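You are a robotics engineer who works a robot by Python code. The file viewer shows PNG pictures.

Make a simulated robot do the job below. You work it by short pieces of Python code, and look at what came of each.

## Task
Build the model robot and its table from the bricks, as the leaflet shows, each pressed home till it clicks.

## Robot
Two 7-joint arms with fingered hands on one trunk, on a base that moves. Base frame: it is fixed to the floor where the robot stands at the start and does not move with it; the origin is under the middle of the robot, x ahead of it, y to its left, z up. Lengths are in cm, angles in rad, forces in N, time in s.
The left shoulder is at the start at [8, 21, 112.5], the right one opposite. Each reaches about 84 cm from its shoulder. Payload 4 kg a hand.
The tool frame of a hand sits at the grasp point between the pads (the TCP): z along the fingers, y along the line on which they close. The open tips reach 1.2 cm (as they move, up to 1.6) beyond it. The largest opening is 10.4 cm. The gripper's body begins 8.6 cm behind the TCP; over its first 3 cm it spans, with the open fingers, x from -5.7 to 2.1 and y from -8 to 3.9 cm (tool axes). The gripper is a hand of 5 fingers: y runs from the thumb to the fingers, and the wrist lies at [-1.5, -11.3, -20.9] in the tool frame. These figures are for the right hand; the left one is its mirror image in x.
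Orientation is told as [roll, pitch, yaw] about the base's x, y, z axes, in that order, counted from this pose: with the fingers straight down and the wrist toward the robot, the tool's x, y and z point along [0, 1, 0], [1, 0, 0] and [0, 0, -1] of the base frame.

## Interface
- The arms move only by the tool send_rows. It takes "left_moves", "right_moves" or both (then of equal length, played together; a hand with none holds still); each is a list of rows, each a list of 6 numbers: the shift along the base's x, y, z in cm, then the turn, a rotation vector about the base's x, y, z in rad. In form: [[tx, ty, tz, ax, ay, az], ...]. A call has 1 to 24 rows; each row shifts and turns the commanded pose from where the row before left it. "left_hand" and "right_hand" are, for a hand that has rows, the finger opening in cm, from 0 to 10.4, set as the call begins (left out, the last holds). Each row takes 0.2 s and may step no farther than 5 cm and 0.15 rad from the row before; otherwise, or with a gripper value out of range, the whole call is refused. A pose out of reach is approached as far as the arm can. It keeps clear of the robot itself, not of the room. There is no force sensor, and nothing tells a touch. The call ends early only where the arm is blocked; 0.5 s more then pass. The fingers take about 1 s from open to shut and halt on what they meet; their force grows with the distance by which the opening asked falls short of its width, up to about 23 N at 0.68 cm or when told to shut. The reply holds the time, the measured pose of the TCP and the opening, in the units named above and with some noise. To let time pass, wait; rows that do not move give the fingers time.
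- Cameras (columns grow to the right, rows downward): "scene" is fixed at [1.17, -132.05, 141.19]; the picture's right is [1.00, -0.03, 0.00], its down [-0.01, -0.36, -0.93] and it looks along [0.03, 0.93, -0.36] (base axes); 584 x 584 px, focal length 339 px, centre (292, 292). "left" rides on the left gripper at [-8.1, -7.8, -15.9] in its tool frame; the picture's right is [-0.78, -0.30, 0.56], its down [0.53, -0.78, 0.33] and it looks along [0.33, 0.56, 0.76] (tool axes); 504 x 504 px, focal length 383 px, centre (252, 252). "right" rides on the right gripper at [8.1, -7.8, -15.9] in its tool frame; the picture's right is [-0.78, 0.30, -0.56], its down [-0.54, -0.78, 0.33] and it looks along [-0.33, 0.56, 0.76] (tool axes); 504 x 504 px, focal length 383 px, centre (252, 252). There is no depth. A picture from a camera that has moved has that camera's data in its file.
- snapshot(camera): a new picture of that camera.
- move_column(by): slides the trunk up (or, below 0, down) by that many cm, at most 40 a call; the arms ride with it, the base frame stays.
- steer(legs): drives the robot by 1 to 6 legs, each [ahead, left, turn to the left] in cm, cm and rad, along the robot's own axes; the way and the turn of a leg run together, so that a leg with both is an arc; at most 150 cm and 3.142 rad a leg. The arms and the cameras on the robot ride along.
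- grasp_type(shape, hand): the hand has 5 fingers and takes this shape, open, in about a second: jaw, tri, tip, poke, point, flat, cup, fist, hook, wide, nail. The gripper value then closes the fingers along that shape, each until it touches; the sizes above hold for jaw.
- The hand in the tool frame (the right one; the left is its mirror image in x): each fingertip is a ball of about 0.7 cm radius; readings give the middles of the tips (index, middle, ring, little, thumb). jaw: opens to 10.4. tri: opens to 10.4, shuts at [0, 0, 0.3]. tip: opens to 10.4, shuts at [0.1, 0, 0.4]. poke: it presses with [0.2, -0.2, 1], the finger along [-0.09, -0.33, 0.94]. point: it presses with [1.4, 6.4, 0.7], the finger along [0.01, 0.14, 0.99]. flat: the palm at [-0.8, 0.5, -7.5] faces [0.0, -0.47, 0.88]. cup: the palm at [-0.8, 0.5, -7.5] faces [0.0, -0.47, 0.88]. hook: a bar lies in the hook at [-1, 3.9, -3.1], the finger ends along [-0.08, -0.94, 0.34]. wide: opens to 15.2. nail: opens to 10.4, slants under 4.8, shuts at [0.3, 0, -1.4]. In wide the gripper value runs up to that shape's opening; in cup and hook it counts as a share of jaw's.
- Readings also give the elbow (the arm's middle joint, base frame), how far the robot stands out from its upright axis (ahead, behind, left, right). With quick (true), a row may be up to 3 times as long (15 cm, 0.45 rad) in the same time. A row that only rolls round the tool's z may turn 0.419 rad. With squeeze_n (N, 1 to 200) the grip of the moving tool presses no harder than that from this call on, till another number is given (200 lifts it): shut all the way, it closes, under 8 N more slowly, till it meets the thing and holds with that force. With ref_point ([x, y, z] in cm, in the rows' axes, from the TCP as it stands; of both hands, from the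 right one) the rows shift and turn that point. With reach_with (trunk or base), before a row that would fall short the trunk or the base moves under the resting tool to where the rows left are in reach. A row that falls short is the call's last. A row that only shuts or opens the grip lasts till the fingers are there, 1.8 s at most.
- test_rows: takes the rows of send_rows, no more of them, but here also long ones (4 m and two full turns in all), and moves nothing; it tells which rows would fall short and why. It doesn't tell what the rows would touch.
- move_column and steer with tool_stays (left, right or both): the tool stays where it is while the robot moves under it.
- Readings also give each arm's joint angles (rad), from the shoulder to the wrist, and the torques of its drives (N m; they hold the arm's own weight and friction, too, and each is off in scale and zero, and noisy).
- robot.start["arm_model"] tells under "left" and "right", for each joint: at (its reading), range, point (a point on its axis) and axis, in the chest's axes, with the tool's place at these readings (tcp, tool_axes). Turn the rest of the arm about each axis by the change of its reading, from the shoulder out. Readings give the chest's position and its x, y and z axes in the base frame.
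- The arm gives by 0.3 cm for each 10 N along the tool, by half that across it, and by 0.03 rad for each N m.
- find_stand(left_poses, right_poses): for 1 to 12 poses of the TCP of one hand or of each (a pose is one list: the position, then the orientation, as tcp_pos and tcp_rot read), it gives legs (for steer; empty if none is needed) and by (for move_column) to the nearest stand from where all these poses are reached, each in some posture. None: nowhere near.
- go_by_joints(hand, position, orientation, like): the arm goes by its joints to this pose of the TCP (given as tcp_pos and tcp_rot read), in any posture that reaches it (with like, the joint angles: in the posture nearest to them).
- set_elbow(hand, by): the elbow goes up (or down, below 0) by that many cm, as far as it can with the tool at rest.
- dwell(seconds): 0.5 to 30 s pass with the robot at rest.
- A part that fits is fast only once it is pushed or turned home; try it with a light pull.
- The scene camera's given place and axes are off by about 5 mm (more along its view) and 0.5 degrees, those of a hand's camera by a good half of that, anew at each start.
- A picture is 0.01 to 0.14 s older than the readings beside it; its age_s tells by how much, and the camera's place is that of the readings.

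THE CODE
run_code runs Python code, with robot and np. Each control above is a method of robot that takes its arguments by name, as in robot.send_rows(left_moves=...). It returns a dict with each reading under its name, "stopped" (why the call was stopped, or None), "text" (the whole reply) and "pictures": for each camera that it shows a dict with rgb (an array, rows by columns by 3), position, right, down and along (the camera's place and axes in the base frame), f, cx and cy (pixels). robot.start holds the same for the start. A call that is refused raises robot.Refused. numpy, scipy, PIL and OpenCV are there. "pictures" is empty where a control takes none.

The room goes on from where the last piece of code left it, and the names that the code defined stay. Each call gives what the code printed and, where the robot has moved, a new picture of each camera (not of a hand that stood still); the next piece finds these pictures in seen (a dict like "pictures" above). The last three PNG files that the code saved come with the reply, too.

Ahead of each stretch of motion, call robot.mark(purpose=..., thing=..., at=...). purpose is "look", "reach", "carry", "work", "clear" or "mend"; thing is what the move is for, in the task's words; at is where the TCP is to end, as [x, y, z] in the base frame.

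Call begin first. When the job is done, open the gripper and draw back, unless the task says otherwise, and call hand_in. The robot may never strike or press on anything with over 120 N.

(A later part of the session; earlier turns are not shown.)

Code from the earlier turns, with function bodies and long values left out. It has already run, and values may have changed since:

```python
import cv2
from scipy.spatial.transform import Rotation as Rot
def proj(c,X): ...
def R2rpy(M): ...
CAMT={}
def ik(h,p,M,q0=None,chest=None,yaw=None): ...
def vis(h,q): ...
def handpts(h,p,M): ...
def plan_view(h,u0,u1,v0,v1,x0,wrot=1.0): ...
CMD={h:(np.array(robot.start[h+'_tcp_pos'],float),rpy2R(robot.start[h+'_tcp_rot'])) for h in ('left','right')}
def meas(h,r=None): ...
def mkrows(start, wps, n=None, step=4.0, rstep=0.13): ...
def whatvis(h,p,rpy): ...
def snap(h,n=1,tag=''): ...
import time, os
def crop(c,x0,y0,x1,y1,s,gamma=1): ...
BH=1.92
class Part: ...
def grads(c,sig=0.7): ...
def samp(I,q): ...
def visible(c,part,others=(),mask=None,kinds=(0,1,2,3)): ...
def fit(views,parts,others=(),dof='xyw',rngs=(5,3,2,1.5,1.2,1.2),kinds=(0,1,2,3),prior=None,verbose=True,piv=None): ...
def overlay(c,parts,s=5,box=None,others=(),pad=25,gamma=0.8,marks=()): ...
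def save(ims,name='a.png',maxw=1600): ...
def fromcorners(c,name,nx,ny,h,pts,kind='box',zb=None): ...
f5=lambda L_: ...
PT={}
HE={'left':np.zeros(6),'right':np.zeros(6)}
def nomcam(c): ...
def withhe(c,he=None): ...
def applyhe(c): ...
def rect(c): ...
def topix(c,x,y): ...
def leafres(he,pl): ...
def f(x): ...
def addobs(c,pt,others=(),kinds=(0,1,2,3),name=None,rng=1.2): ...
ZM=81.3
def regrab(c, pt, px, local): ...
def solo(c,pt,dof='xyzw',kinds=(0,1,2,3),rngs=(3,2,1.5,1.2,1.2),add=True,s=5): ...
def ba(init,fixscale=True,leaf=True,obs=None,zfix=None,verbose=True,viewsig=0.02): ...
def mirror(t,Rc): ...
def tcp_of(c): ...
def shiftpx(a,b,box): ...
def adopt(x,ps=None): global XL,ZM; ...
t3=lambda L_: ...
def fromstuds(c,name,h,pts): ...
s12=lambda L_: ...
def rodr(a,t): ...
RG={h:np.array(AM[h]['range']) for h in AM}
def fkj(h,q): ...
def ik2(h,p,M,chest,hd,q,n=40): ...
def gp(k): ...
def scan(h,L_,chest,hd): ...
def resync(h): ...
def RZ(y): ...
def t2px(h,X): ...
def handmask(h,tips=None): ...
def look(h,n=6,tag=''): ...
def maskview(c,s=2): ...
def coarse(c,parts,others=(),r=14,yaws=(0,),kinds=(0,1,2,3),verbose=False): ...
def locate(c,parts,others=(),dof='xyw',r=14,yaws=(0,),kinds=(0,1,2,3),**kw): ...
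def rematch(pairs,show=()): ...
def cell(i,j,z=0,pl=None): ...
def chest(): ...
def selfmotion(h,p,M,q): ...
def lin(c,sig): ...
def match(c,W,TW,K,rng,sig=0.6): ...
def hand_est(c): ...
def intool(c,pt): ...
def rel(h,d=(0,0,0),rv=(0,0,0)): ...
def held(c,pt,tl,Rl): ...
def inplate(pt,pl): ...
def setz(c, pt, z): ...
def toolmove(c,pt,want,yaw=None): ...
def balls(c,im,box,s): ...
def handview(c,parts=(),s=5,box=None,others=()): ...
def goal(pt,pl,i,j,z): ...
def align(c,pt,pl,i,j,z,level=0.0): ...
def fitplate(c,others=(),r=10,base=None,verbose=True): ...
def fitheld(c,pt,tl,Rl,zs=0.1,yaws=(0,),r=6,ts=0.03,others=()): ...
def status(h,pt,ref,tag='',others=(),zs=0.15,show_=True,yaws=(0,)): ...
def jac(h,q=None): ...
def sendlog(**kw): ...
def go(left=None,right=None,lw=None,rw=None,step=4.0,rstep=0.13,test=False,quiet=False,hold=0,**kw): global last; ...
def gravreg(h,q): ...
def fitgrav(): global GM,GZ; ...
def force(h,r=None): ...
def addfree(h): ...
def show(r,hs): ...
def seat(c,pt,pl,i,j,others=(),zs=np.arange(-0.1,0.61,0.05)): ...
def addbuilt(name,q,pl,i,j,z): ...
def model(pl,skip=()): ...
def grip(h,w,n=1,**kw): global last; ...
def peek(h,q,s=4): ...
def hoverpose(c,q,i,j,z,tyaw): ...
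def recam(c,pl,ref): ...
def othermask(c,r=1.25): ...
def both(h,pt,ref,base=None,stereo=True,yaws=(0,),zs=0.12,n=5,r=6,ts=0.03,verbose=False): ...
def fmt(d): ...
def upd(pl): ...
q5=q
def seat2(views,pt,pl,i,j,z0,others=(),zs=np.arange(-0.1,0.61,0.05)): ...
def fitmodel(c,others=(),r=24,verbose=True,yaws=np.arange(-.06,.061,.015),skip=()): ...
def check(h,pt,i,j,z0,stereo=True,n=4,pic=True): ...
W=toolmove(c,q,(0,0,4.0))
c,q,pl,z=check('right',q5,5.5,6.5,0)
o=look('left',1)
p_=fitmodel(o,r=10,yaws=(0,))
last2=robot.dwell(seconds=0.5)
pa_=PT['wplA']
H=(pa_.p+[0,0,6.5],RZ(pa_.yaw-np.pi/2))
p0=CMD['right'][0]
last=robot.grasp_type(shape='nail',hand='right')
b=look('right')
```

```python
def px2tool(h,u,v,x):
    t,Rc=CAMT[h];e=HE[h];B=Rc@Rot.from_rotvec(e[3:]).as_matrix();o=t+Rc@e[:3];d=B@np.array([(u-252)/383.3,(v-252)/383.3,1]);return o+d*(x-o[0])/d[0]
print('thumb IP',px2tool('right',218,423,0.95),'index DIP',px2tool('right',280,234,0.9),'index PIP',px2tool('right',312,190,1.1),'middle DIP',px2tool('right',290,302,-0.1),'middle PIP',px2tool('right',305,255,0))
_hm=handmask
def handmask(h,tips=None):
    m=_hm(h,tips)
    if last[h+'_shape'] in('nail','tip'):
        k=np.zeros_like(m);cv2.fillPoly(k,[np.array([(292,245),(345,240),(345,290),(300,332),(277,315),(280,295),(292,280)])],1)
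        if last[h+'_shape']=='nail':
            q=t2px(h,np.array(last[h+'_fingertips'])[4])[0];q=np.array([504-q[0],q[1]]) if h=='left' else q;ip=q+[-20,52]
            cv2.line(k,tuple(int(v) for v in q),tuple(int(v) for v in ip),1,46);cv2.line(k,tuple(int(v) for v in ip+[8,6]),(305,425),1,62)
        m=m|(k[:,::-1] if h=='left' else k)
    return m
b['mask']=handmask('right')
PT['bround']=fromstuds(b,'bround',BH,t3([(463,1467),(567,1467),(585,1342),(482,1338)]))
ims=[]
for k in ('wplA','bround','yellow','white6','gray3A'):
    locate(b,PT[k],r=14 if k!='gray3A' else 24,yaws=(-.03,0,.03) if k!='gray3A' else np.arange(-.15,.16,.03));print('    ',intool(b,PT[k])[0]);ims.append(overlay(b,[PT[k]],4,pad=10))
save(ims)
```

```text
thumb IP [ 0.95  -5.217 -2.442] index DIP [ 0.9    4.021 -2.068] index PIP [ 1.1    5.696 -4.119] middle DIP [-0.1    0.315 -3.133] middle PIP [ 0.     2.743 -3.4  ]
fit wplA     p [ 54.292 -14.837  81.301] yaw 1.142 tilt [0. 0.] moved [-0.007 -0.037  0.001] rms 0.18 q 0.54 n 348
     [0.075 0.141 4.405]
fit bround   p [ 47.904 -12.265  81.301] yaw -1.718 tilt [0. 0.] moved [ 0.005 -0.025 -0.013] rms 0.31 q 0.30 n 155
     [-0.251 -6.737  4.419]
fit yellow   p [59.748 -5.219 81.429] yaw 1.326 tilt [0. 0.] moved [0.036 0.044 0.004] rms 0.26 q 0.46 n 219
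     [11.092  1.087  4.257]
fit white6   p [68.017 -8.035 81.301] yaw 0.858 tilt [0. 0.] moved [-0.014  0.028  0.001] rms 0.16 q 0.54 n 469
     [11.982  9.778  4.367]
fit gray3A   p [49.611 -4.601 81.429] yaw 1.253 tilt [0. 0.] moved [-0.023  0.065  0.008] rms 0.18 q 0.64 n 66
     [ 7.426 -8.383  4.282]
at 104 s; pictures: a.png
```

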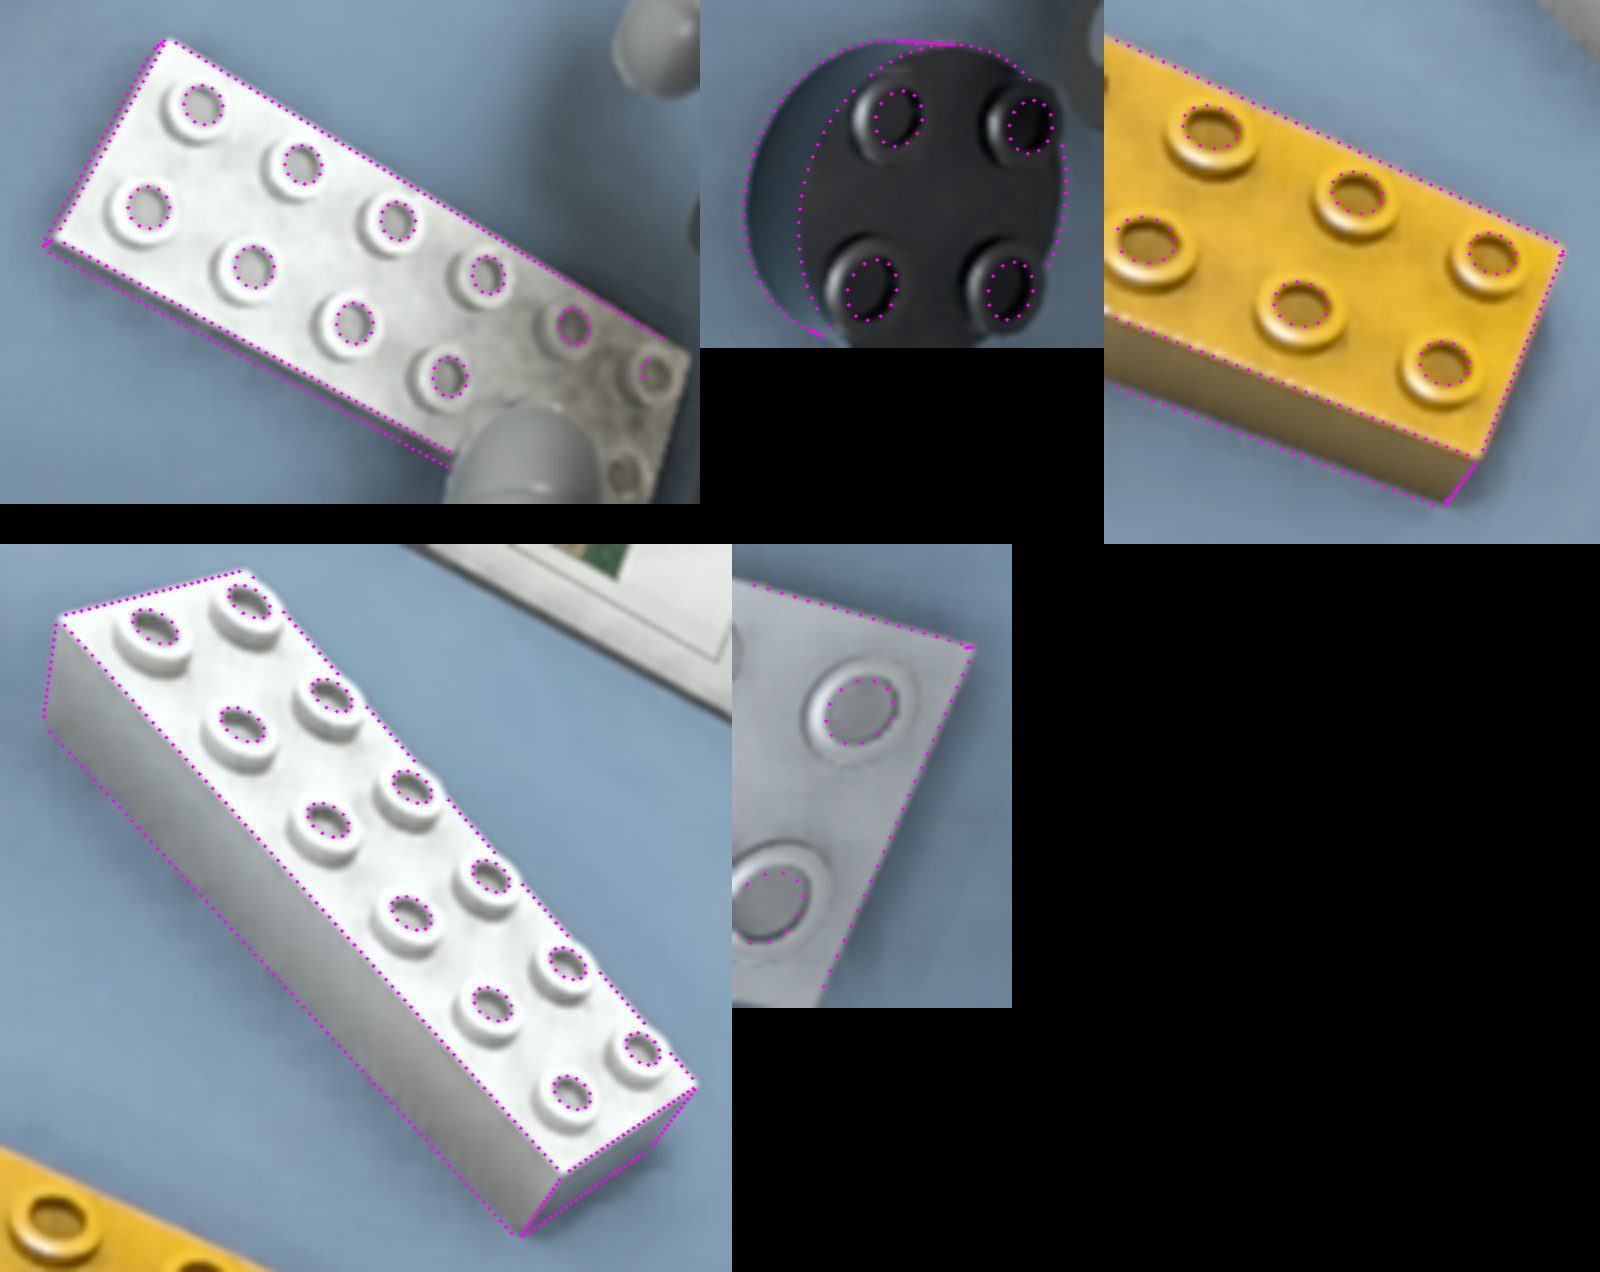

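```python
for k in PT:
    if k!='plate': PT[k].p[2]=ZM
def down_till(h,fz=2.5,dz=0.2,nmax=6):
    for k in range(nmax):
        F=force(h)
        if F[2]>fz: return True
        go(**{h:[rel(h,(0,0,-dz))]})
    return force(h)[2]>fz
q=PT['wplA'];W=toolmove(b,q,(-1.6,-0.3+0.19,-0.25),q.yaw-np.pi/2-0.12);print(W[0]-CMD['right'][0])
go(right=[(np.r_[W[0][:2],CMD['right'][0][2]-1.2],W[1]),(W[0]+[0,0,1.6],W[1])],step=1.5)
b=look('right');q=PT['wplA'].copy();locate(b,q);qb=PT['bround'].copy();locate(b,qb);print(intool(b,q)[0],intool(b,qb)[0]);save(handview(b,[q,qb],4,(100,200,360,504)))
```

```text
[ 1.077  1.314 -4.655]
right t 107.4 pos [ 55.45 -13.68  82.49] rot [ 0.001 -0.002 -0.546] err [0.12 0.06 0.24] [-0.001  0.     0.003] w 4.19 F [-0.2 -0.1  0.1] el [ 25. -29.  93.] 
fit wplA     p [ 54.323 -15.043  81.301] yaw 1.145 tilt [0. 0.] moved [-0.004 -0.006  0.003] rms 0.22 q 0.49 n 221
fit bround   p [ 47.852 -12.445  81.301] yaw -1.687 tilt [0. 0.] moved [-0.033  0.013  0.031] rms 0.39 q 0.22 n 61
[-1.707 -0.153  1.467] [-2.846 -7.032  1.45 ]
at 108 s; pictures: scene, right, a.png
```

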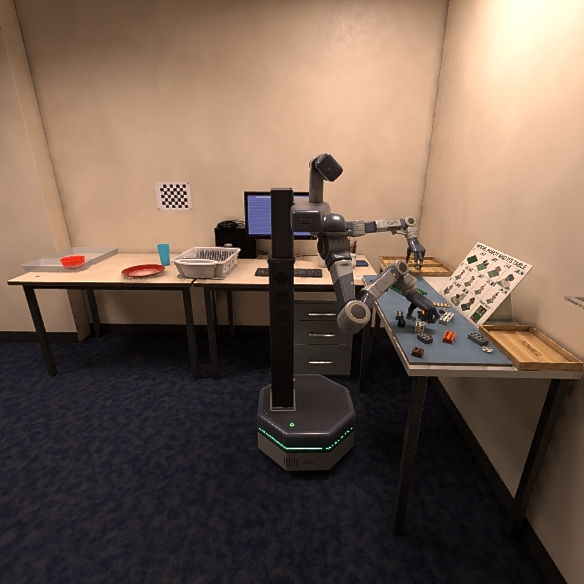

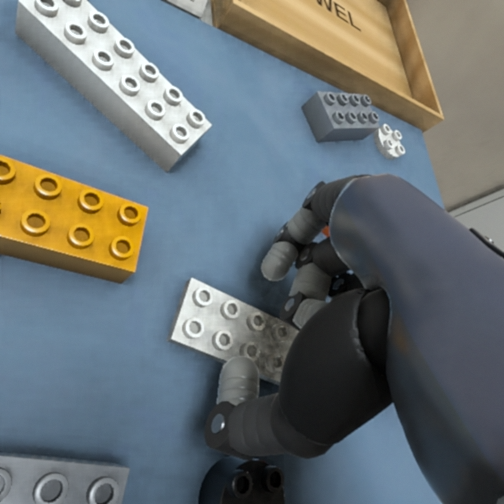

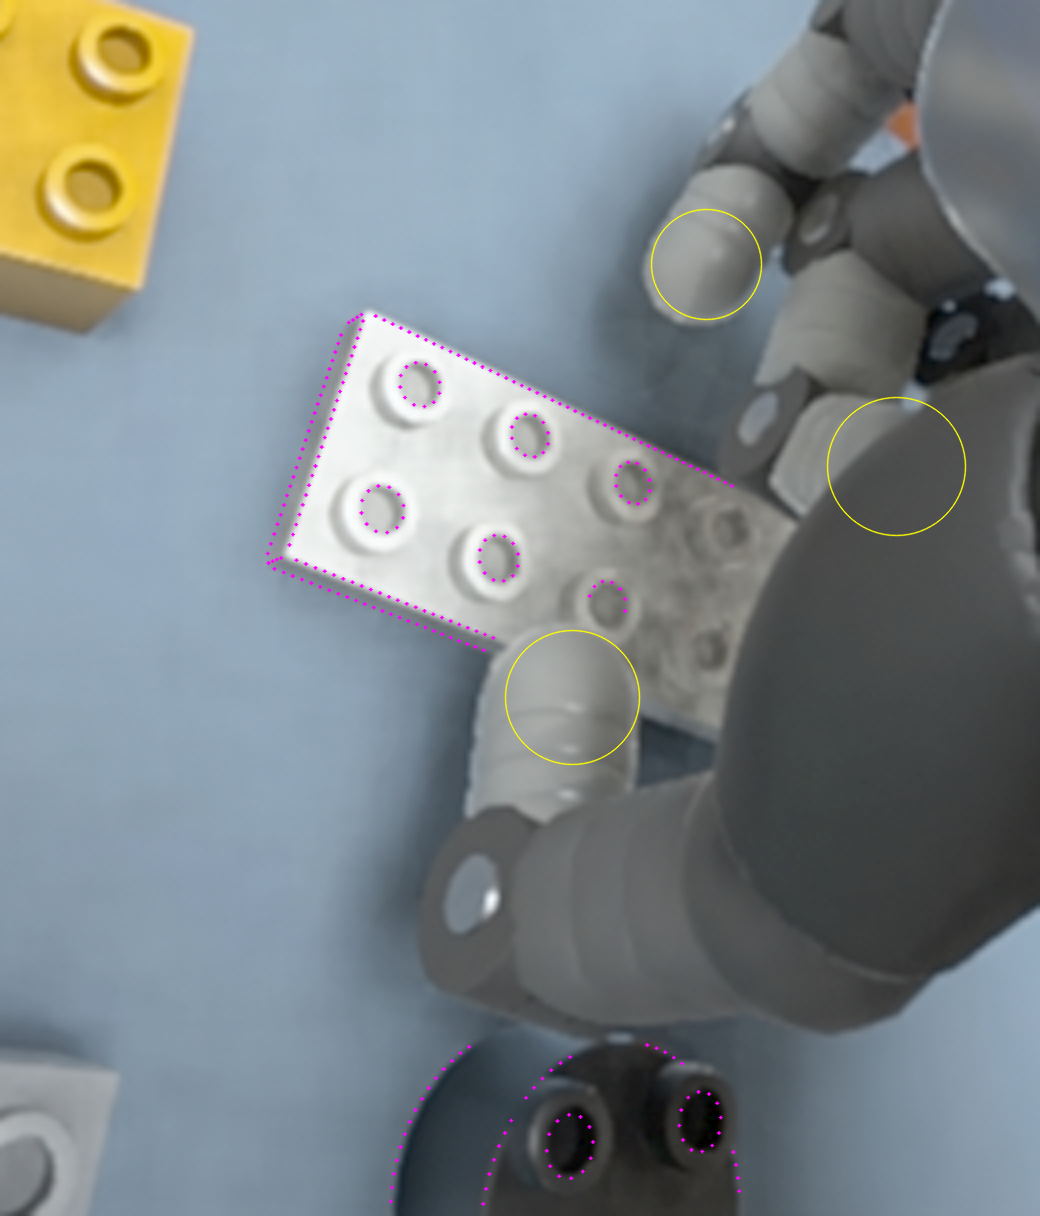

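```python
go(right=[rel('right',(0,0,-1.85))],step=0.8)
print(down_till('right',2.0,0.2,4),last['right_fingertips'])
b0=look('right',1)
grip('right',0,squeeze_n=5)
b1=look('right',1)
robot.mark(purpose='carry',thing='first white 2x6 plate',at=list(cell(3.5,5.5,2)))
go(right=[rel('right',(0,0,3.2))],step=0.8);print(last['right_fingertips'])
b2=look('right')
save([handview(x,[],3,(130,220,340,470)) for x in (b0,b1,b2)],maxw=2000)
```

```text
right t 111.5 pos [ 55.4  -13.63  80.71] rot [ 0.001 -0.002 -0.546] err [0.07 0.11 0.31] [-0.001  0.     0.003] w 4.19 F [-0.9  0.   1. ] el [ 23. -28.  92.] 
right t 112.0 pos [ 55.29 -13.72  80.6 ] rot [ 0.001 -0.004 -0.546] err [-0.04  0.02  0.4 ] [-0.002 -0.001  0.003] w 4.2 F [ 0.  -0.8  1.5] el [ 23. -28.  92.] 
right t 112.5 pos [ 55.4  -13.61  80.54] rot [ 0.001 -0.004 -0.547] err [0.07 0.13 0.54] [-0.002 -0.001  0.002] w 4.21 F [-1.9 -1.5  5.5] el [ 23. -28.  92.] 
True [[0.11, 2.81, -1.33], [-0.89, -0.32, -4.63], [-2.53, -0.69, -5.52], [-3.59, -0.84, -6.19], [0.1, -2.93, -1.54]]
right t 113.5 pos [ 55.4  -13.68  80.43] rot [ 0.001 -0.004 -0.546] err [0.07 0.06 0.43] [-0.002 -0.001  0.003] w 3.19 F [ 0.  -1.5  4.8] el [ 24. -28.  92.] 
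   tips [[0.18, 2.05, -1.4], [-0.89, -0.32, -4.63], [0.18, -2.39, -1.51]]
right t 114.9 pos [ 55.3  -13.68  83.47] rot [ 0.001 -0.002 -0.546] err [-0.03  0.06  0.27] [-0.001  0.     0.003] w 2.06 F [ 1.  -0.5 -1.2] el [ 25. -29.  93.] 
[[0.24, 1.7, -1.24], [-0.81, -0.41, -5.46], [-2.45, -0.74, -6.27], [-3.56, -0.81, -6.81], [0.25, -1.93, -1.51]]
at 115 s; pictures: scene, right, a.png
```

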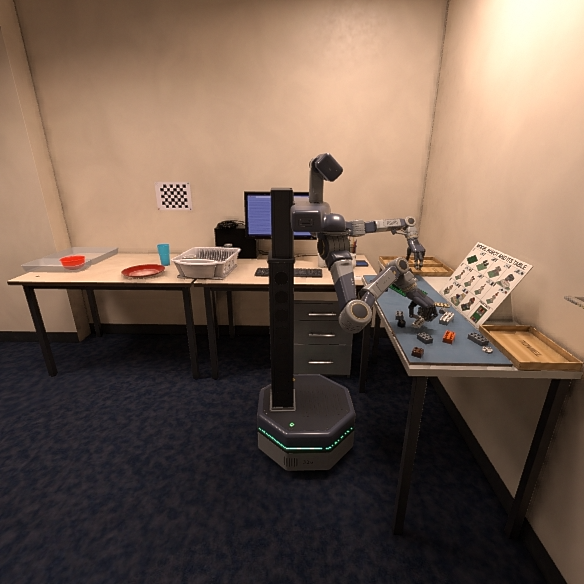

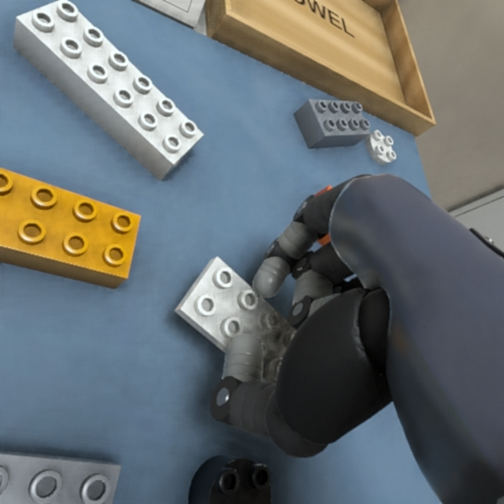

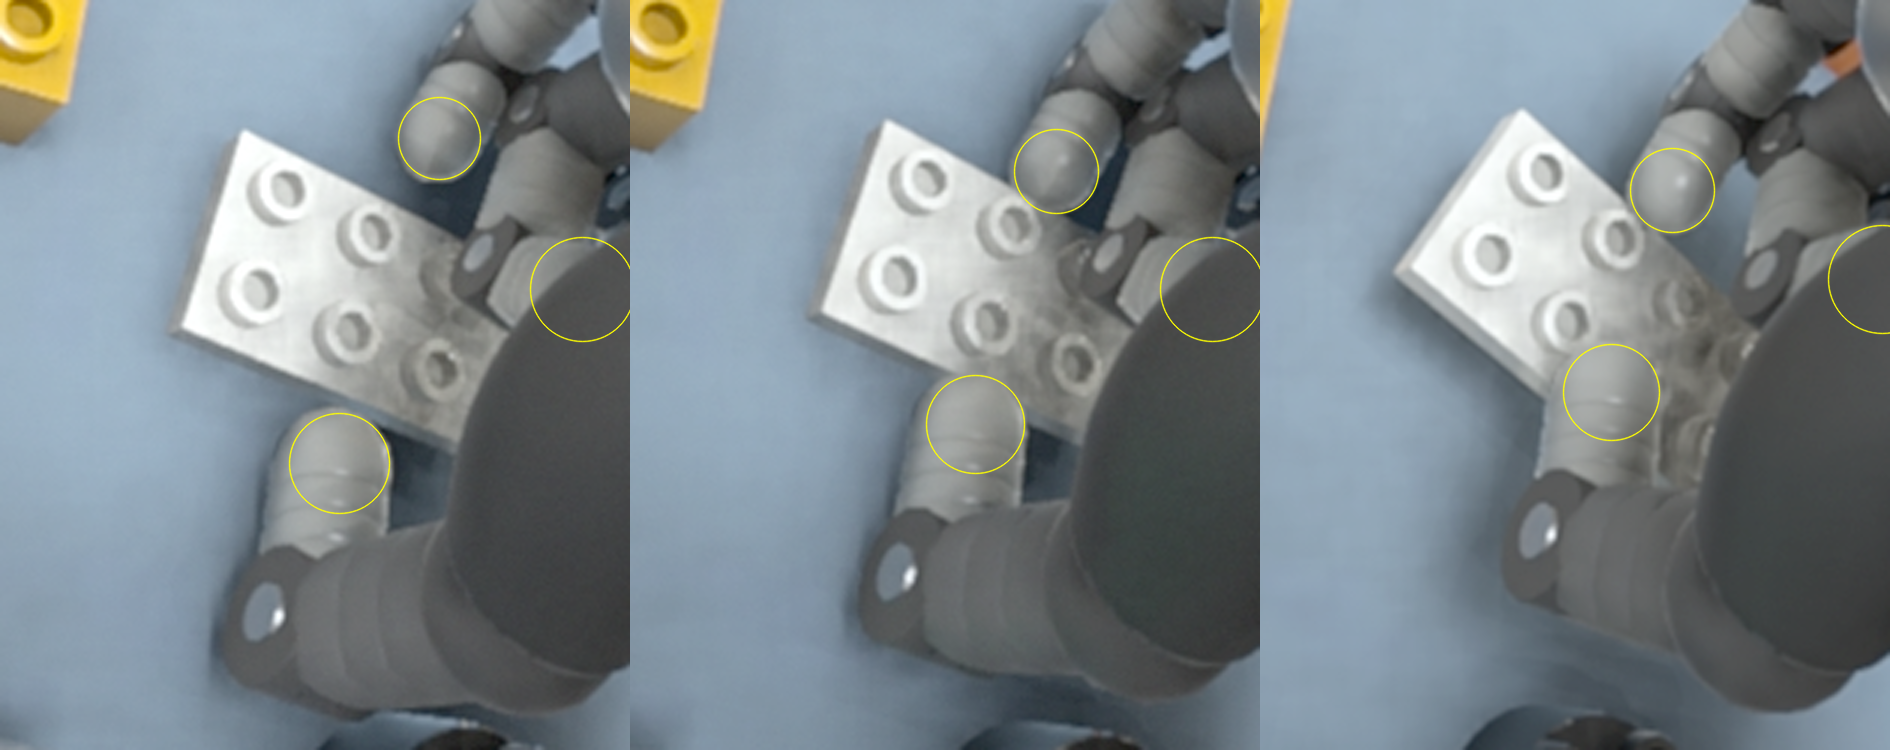

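```python
q0=PT['wplA'].copy();locate(b1,q0,r=10,yaws=(-.04,0,.04));ref=intool(b1,q0);print(ref[0])
def widefit(c,pt,ref,yaws,tilts=((0,0),),r=20,dz=(0,),others=()):
    res=[]
    for d in dz:
      for u,v in tilts:
        q=held(c,pt,ref[0]+[0,0,d],Rot.from_rotvec([u,v,0]).as_matrix()@ref[1]);coarse(c,q,others,r,yaws)
        fit(c,q,others,dof='xyzuvw',prior={'z':.5,'u':.3,'v':.3},rngs=(4,3,2.4,2,1.5,1.2,1.2),verbose=False)
        X,T,K=visible(c,q,others);m,n,w=match(c,q.p+X@q.R.T,T@q.R.T,K,1.2);e=((proj(c,q.p+X@q.R.T)-m)*n).sum(1);res.append(((w/(1+(e/.4)**2)).sum()/len(w),q))
    res.sort(key=lambda x:-x[0])
    for s,q in res[:3]: t,Rl=intool(c,q);print('  score %.2f'%s,'in tool',t,'yaw %.3f'%q.yaw,'tilt',q.R[:2,2],'z',q.p[2].round(2))
    return res[0][1]
q2=widefit(b2,PT['wplA'],ref,np.arange(-.6,.1,.05),((0,0),(0,.15),(0,-.15),(.15,0),(-.15,0)))
b3=look('right');q3=held(b3,q2,*intool(b2,q2));fit(b3,q3,dof='xyzuvw',rngs=(3,2,1.5,1.2));print(intool(b3,q3)[0])
save([handview(b2,[q2],5,(150,230,330,430)),handview(b3,[q3],5,(150,230,330,430))],maxw=2000)
```

```text
fit wplA     p [ 54.429 -14.955  81.301] yaw 1.112 tilt [0. 0.] moved [ 0.048 -0.035  0.01 ] rms 0.24 q 0.45 n 156
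[-1.708 -0.034 -0.726]
  score 0.47 in tool [-1.311 -0.886 -0.402] yaw 0.861 tilt [-0.023 -0.013] z 84.08
  score 0.47 in tool [-1.326 -0.861 -0.366] yaw 0.861 tilt [-0.026 -0.009] z 84.04
  score 0.40 in tool [-1.101 -0.992 -0.607] yaw 0.856 tilt [-0.004 -0.027] z 84.28
fit wplA     p [ 54.072 -14.612  83.525] yaw 0.872 tilt [-0.084  0.012] moved [ 0.166 -0.271 -0.548 -0.026 -0.062  0.01 ] rms 0.19 q 0.52 n 184
[-1.449 -0.562  0.145]
at 118 s; pictures: a.png
```

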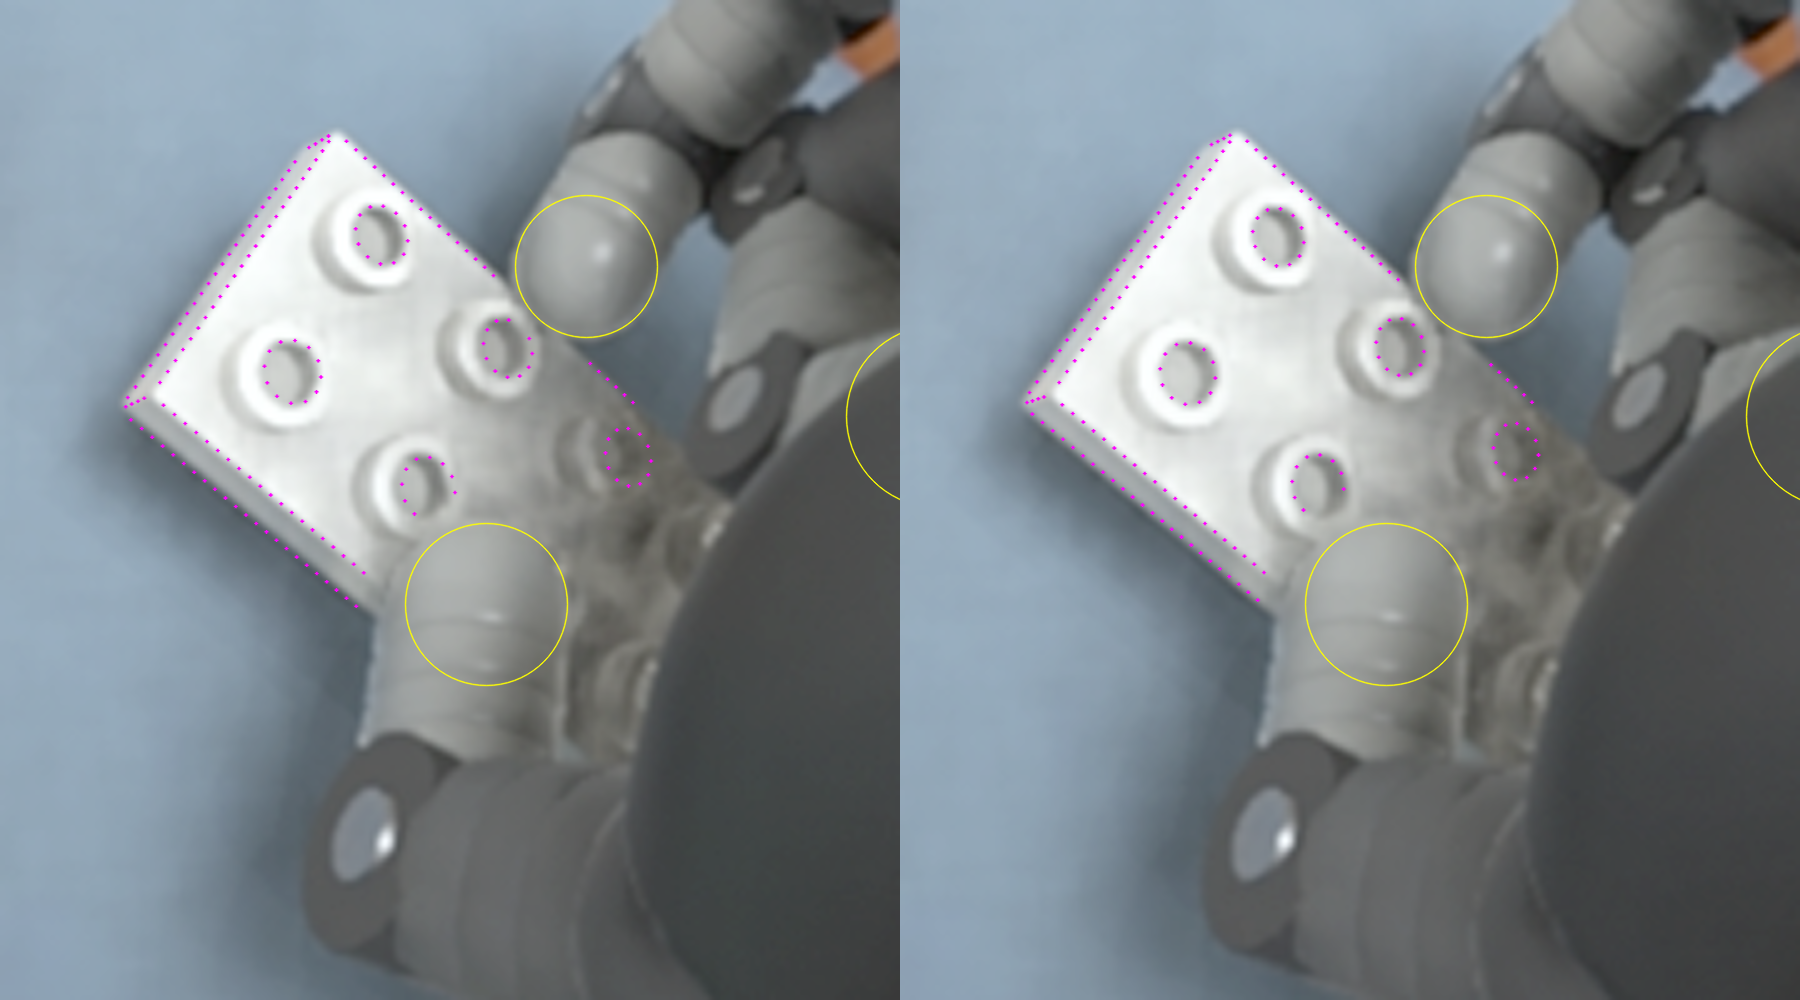

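```python
def hoverpose(c,q,i,j,z,tyaw,level=1.0):
    h=c['h'];t,Rl=intool(c,q);pl=PT['plate'];N=RZ(tyaw);zq=(N@Rl)[:,2];ax=np.cross(zq,[0,0,1]);N=Rot.from_rotvec(level*ax/max(np.linalg.norm(ax),1e-9)*np.arccos(np.clip(zq[2],-1,1))).as_matrix()@N
    y=Rot.from_matrix(pl.R.T@N@Rl).as_euler('zyx')[0];N=Rot.from_euler('z',-((y+np.pi/4)%(np.pi/2)-np.pi/4)).as_matrix()@N
    return (cell(i,j,z)-N@t+OFF[h],N)
OFF={'left':np.array([0.12,0.02,-0.02]),'right':np.array([-0.03,-0.1,-0.27])}
def simpath(h,wps,step=4.0,rstep=0.13,every=4):
    rows=mkrows(CMD[h],wps,None,step,rstep);p,M=CMD[h];q=np.array(last[h+'_joint angles']);C,hd=chest();A=rodr([0,0,1],hd)
    for k,r in enumerate(rows):
        p=p+r[:3];M=Rot.from_rotvec(r[3:]).as_matrix()@M
        for i in range(4):
            a_,b_,J,Q=fkj(h,q);e=np.r_[A.T@(p-C)-a_,25*Rot.from_matrix(A.T@M@b_.T).as_rotvec()];q=q+np.linalg.pinv(J*np.array([1,1,1,25,25,25])[:,None])@e
        if k%every==0 or k==len(rows)-1: print(k,q.round(2),'margin %.2f'%min((q-RG[h][:,0]).min(),(RG[h][:,1]-q).min()),'elbow',(A@Q[3]+C).round(0))
def lerp(A,B,t,dz=0): return (A[0]*(1-t)+B[0]*t+[0,0,dz],Rot.from_rotvec(t*Rot.from_matrix(B[1]@A[1].T).as_rotvec()).as_matrix()@A[1])
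def arc(h,B,ztop,up=0.1,dn=0.88):
    A=CMD[h];a=lerp(A,B,up);b_=lerp(A,B,dn);m=lerp(A,B,0.5);e=lerp(A,B,0.98)
    a[0][2]=max(ztop-0.7,A[0][2]);m[0][2]=max(ztop+1,0.5*(A[0][2]+B[0][2]));b_[0][2]=max(ztop,B[0][2]+1.5);e[0][2]=B[0][2]+0.45*(b_[0][2]-B[0][2]);return [a,m,b_,e,B]
H=hoverpose(b3,q3,3.5,5.5,BH+1.6,2.0);print(H[0],R2rpy(H[1]))
wp=arc('right',H,88.5);simpath('right',wp);go(right=wp,test=True)
```

```text
[62.385 29.234 85.132] [-0.034  0.075  1.993]
0 [ 1.19  0.92 -1.5   2.14  0.41 -1.69  1.07] margin 0.32 elbow [ 27. -29.  94.]
4 [ 0.98  1.03 -1.39  2.11  0.66 -1.57  0.79] margin 0.44 elbow [ 33. -29.  97.]
8 [ 0.76  1.12 -1.34  1.96  0.91 -1.39  0.44] margin 0.61 elbow [ 38. -26.  99.]
12 [ 0.5   1.2  -1.3   1.69  1.18 -1.26 -0.03] margin 0.75 elbow [ 43. -22. 101.]
16 [ 0.19  1.27 -1.24  1.29  1.46 -1.27 -0.59] margin 0.74 elbow [ 48. -14. 103.]
20 [-0.18  1.32 -1.2   0.74  1.64 -1.36 -1.19] margin 0.64 elbow [ 49.  -3. 104.]
21 every row is in reach
right fingertips at the last pose, as now bent (base frame): [[61.3, 30.8, 86.6], [62.9, 29.7, 91.1], [64.4, 30.3, 91.9], [65.4, 30.6, 92.5], [62.9, 27.6, 86.9]]
at 120 s; pictures: scene
```

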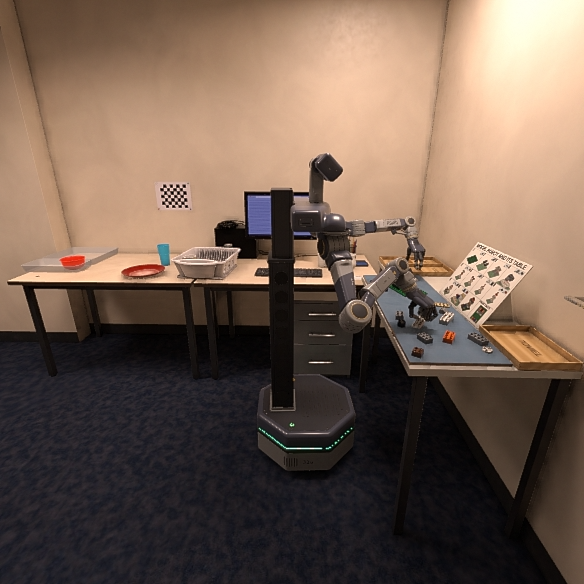

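```python
go(right=wp);addfree('right');print(last['right_fingertips'])
b4,q4,pl,k4=both('right',PT['wplA'],intool(b3,q3),zs=0.4,ts=0.2,r=10,yaws=(-.06,-.03,0,.03,.06),verbose=True)
save([overlay(b4,[q4]+model(pl),4,pad=15),overlay(k4,[q4]+model(pl),5,pad=15)],'a.png',2000)
```

```text
right t 126.9 pos [62.33 29.36 85.39] rot [-0.035  0.073  1.989] err [-0.06  0.13  0.26] [ 0.003  0.    -0.004] w 2.02 F [0.1 0.1 0.1] el [ 49.  -3. 104.] 
[[0.3, 1.71, -1.34], [-0.88, -0.37, -5.64], [-2.51, -0.47, -6.4], [-3.59, -0.61, -7.0], [0.28, -1.86, -1.49]]
fit plate    p [64.278 27.814 81.211] yaw 1.841 tilt [0.    0.001] moved [ 0.003  0.002 -0.001 -0.     0.    -0.   ] rms 0.26 q 0.39 n 980
fit wplA     p [63.787 29.24  85.237] yaw -2.894 tilt [0.038 0.009] moved [-0.028  0.016 -0.061 -0.011  0.036  0.012] rms 0.20 q 0.51 n 190
   mono   i 3.441 j 5.440 z 3.426 yaw -0.022 tilt [-0.002 -0.038] in tool [-1.387 -0.642  0.209]
fit plate    p [64.36  27.941 81.241] yaw 1.840 tilt [ 0.    -0.001] moved [-0.001  0.003 -0.002  0.001  0.    -0.   ] rms 0.23 q 0.44 n 1565
fit wplA     p [63.789 29.22  85.293] yaw -2.893 tilt [0.033 0.01 ] moved [-0.002 -0.019  0.056 -0.002 -0.004  0.001] rms 0.26 q 0.40 n 482
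   stereo i 3.439 j 5.427 z 3.483 yaw -0.022 tilt [ 0.001 -0.035] in tool [-1.382 -0.665  0.154]
at 130 s; pictures: scene, right, a.png
```

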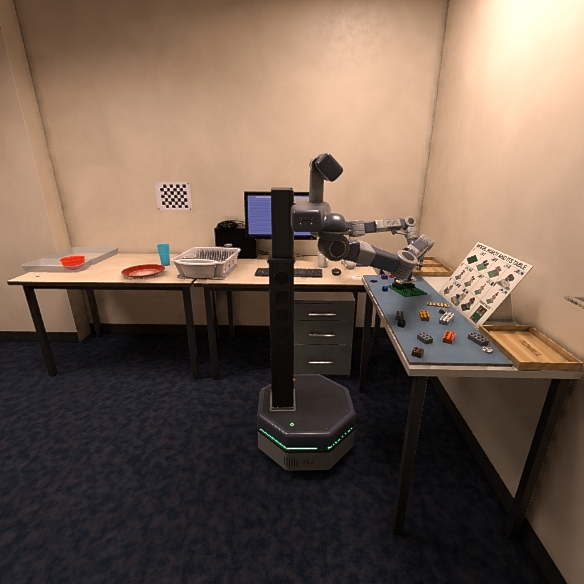

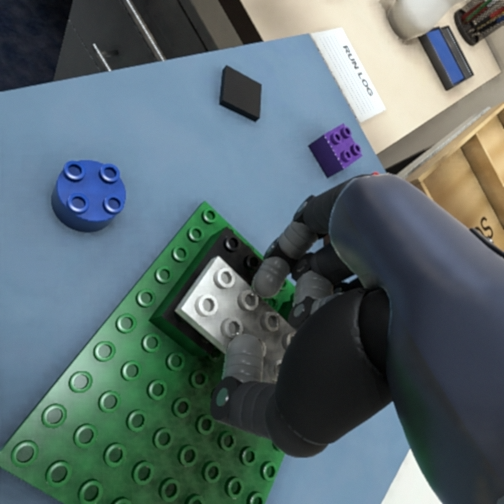

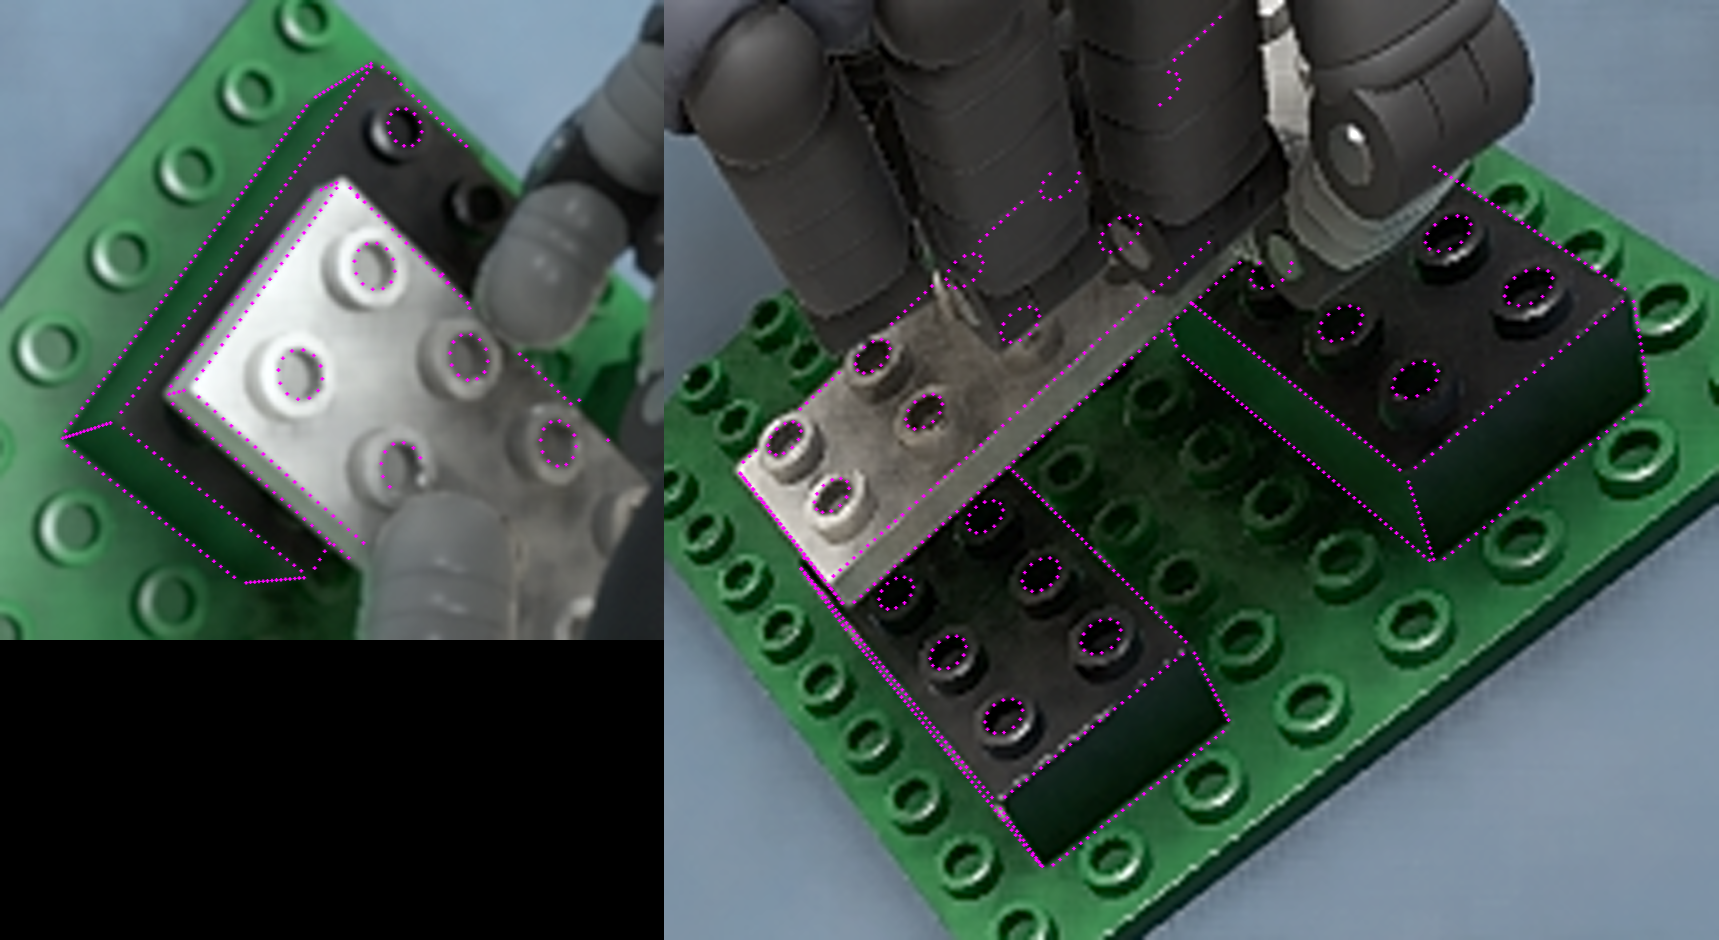

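```python
def othermask(c):
    o='left' if c['h']=='right' else 'right';p,M=meas(o);sx=1 if o=='right' else -1;tips=np.array(last[o+'_fingertips']);m=c['mask'].copy();nail=last[o+'_shape']=='nail' and tips[0,2]<-0.5;ch=[]
    for k in range(4):
        t=tips[k]
        if t[2]>-3: ch.append([(t,.8),(t+([0,1.3,-0.8] if nail else [0,1.3,-1.6]),.9),(t*[1,.5,1]+([0,4.2,-2.8] if nail else [0,3.6,-4.2]),1.1),((t[0],2.5,-9),1.4)])
        else: ch.append([(t,.8),(t+[0,.8,1.5],.9),(t+[0,3.1,1.2],1.1),((t[0],2.5,-9),1.4)])
    t=tips[4];ch.append([(t,.9),(t+([0,-2.3,-.9] if nail else [0,-0.9,-2.2]),1.1),(t*[1,.5,1]+([0,-4,-4.5] if nail else [0,-2.6,-5.5]),2.0),((0,-4.5,-10),2.8)]);ch.append([((-sx*1.5,0,-8.5),3.4),((-sx*1.5,-11,-20),4.5)])
    for L_ in ch:
        for (a_,ra),(b_,rb) in zip(L_,L_[1:]):
            for t in np.linspace(0,1,8):
                X=p+M@(np.array(a_)*(1-t)+np.array(b_)*t);z=(X-c['position'])@c['along']
                if z>3: u=proj(c,X);cv2.circle(m,(int(u[0]),int(u[1])),int(383*(ra*(1-t)+rb*t)/z*1.2),1,-1)
    return m
k4['mask']=othermask(k4);fit([b4,k4],q4,model(pl),dof='xyzuvw',rngs=(3,2.4,2,1.5,1.2,1.2));print(fmt(inplate(q4,pl)))
W=align(b4,q4,pl,3.5,5.5,BH+0.65,level=1);print(W[0]-CMD['right'][0])
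go(right=[W],step=0.5)
b5,q5,pl,k5=both('right',PT['wplA'],intool(b4,q4),zs=0.2,ts=0.1,verbose=True)
save([overlay(b5,[q5]+model(pl),4,pad=15),overlay(k5,[q5]+model(pl),5,pad=15)],'a.png',2000)
```

```text
fit wplA     p [63.786 29.21  85.298] yaw -2.893 tilt [0.036 0.014] moved [-0.001 -0.008  0.004 -0.004  0.002  0.   ] rms 0.25 q 0.43 n 423
i 3.435 j 5.421 z 3.487 yaw -0.022 tilt [ 0.004 -0.038]
[ 0.064  0.114 -0.971]
right t 132.2 pos [62.36 29.26 84.27] rot [-0.076  0.08   2.011] err [-0.09 -0.09  0.11] [-0.001 -0.005 -0.001] w 2.08 F [-0.3 -0.3 -0.3] el [ 48.  -4. 103.] 
fit plate    p [64.363 27.761 81.274] yaw 1.840 tilt [-0.     0.001] moved [ 0.001  0.003  0.001 -0.001 -0.     0.   ] rms 0.26 q 0.38 n 944
fit wplA     p [64.009 29.46  84.442] yaw -2.825 tilt [-0.021  0.031] moved [-0.002  0.151 -0.015 -0.029 -0.015  0.045] rms 0.20 q 0.50 n 189
   mono   i 3.569 j 5.580 z 2.570 yaw 0.048 tilt [0.035 0.012] in tool [-1.494 -0.529  0.162]
fit plate    p [64.361 27.94  81.24 ] yaw 1.840 tilt [ 0.001 -0.001] moved [-0.002  0.002 -0.006  0.001  0.001 -0.   ] rms 0.23 q 0.45 n 1391
fit wplA     p [63.988 29.374 84.561] yaw -2.828 tilt [-0.02  0.04] moved [-0.021 -0.081  0.119 -0.008  0.001 -0.004] rms 0.26 q 0.40 n 438
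   stereo i 3.542 j 5.531 z 2.688 yaw 0.044 tilt [0.043 0.009] in tool [-1.447 -0.607  0.046]
at 135 s; pictures: scene, right, a.png
```

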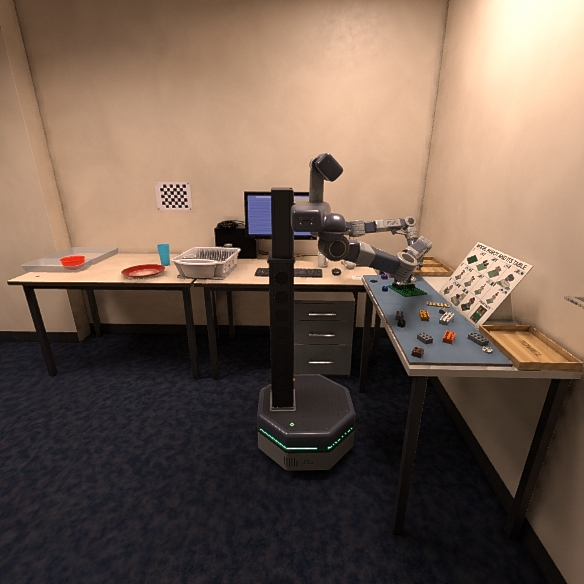

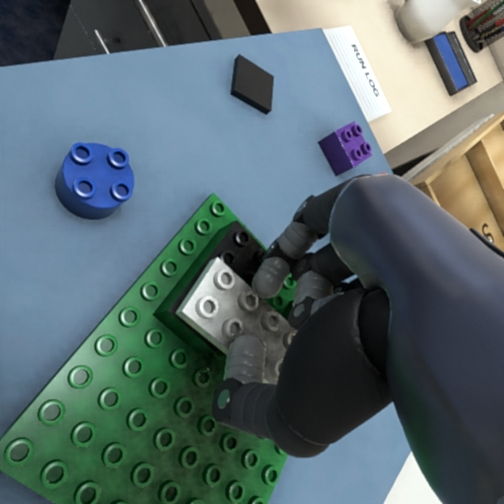

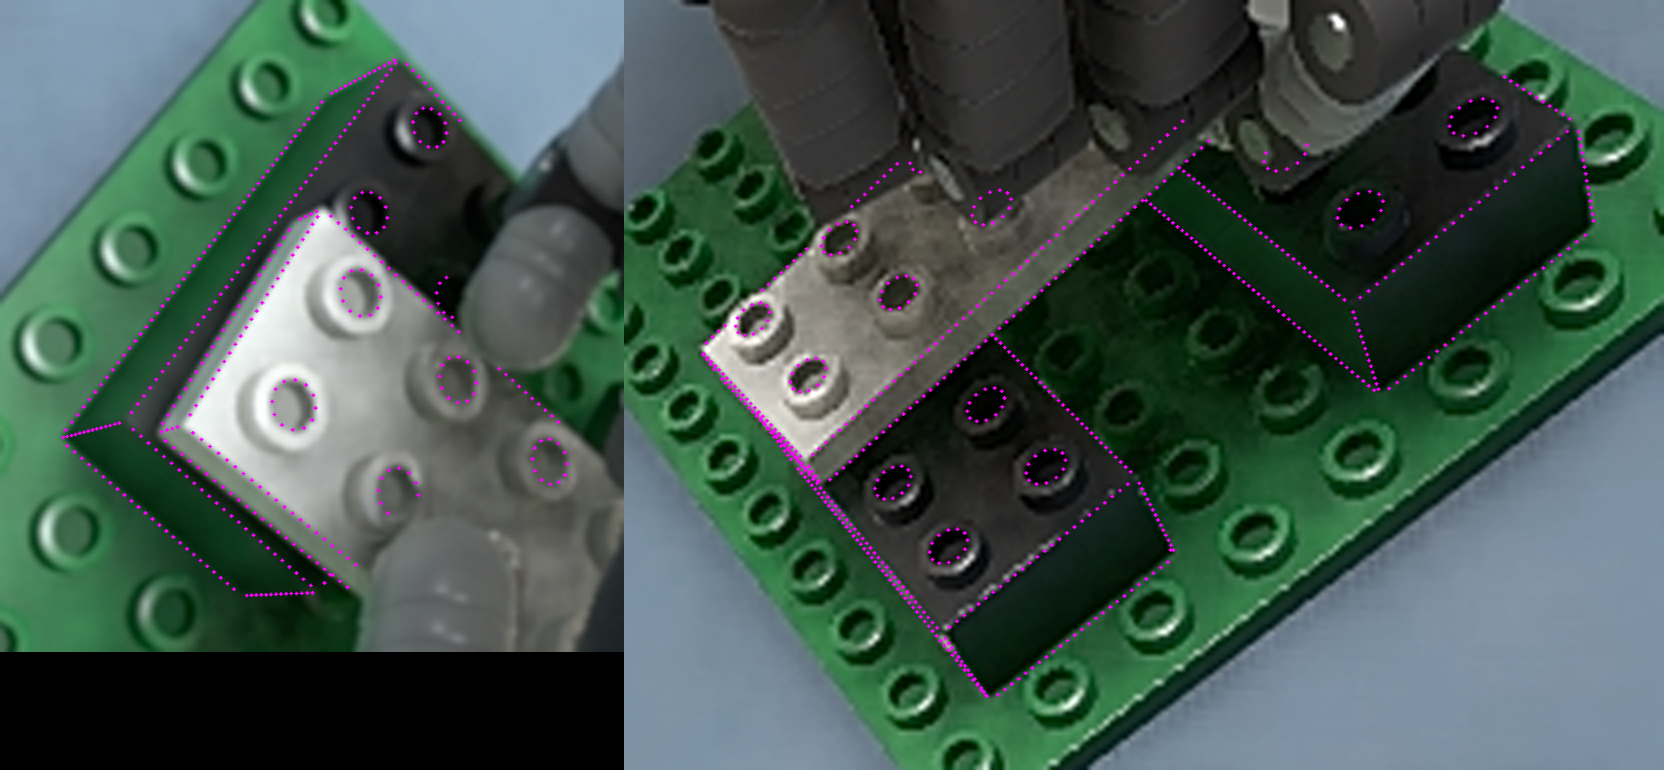

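```python
b6,q6,pl,k6=both('right',PT['wplA'],intool(b5,q5),zs=0.2,ts=0.1,n=3)
```

```text
fit wplA     p [63.991 29.349 84.546] yaw -2.836 tilt [-0.022  0.032] moved [ 0.049  0.019 -0.026  0.008 -0.003 -0.008] rms 0.20 q 0.50 n 190
   mono   i 3.537 j 5.519 z 2.671 yaw 0.036 tilt [0.036 0.013] in tool [-1.446 -0.632  0.074]
fit wplA     p [63.983 29.348 84.522] yaw -2.836 tilt [-0.013  0.032] moved [-0.002 -0.002 -0.024  0.001  0.009  0.001] rms 0.24 q 0.43 n 439
   stereo i 3.532 j 5.520 z 2.648 yaw 0.037 tilt [0.033 0.005] in tool [-1.436 -0.628  0.097]
at 139 s; pictures: none, as the robot has not moved
```

```python
W=align(b6,q6,pl,3.5,5.5,BH+0.55,level=0.8);print(W[0]-CMD['right'][0])
go(right=[W],step=0.3)
b7,q7,pl,k7=both('right',PT['wplA'],intool(b6,q6),zs=0.2,ts=0.1,n=3)
```

```text
[-0.042  0.015 -0.162]
right t 141.7 pos [62.25 29.43 84.18] rot [-0.074  0.053  1.975] err [-0.16  0.07  0.18] [-0.001 -0.002 -0.   ] w 2.08 F [ 0.   0.3 -0.8] el [ 49.  -4. 103.] 
fit wplA     p [63.947 29.683 84.261] yaw -2.870 tilt [-0.009  0.004] moved [ 0.006  0.022 -0.016  0.003 -0.006  0.   ] rms 0.21 q 0.50 n 190
   mono   i 3.498 j 5.582 z 2.435 yaw 0.002 tilt [0.005 0.007] in tool [-1.454 -0.609  0.113]
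fit wplA     p [63.954 29.68  84.256] yaw -2.872 tilt [-0.01   0.005] moved [ 0.006 -0.002 -0.005 -0.001 -0.001 -0.002] rms 0.23 q 0.45 n 443
   stereo i 3.502 j 5.579 z 2.430 yaw 0.000 tilt [0.007 0.008] in tool [-1.459 -0.614  0.119]
at 144 s; pictures: scene
```

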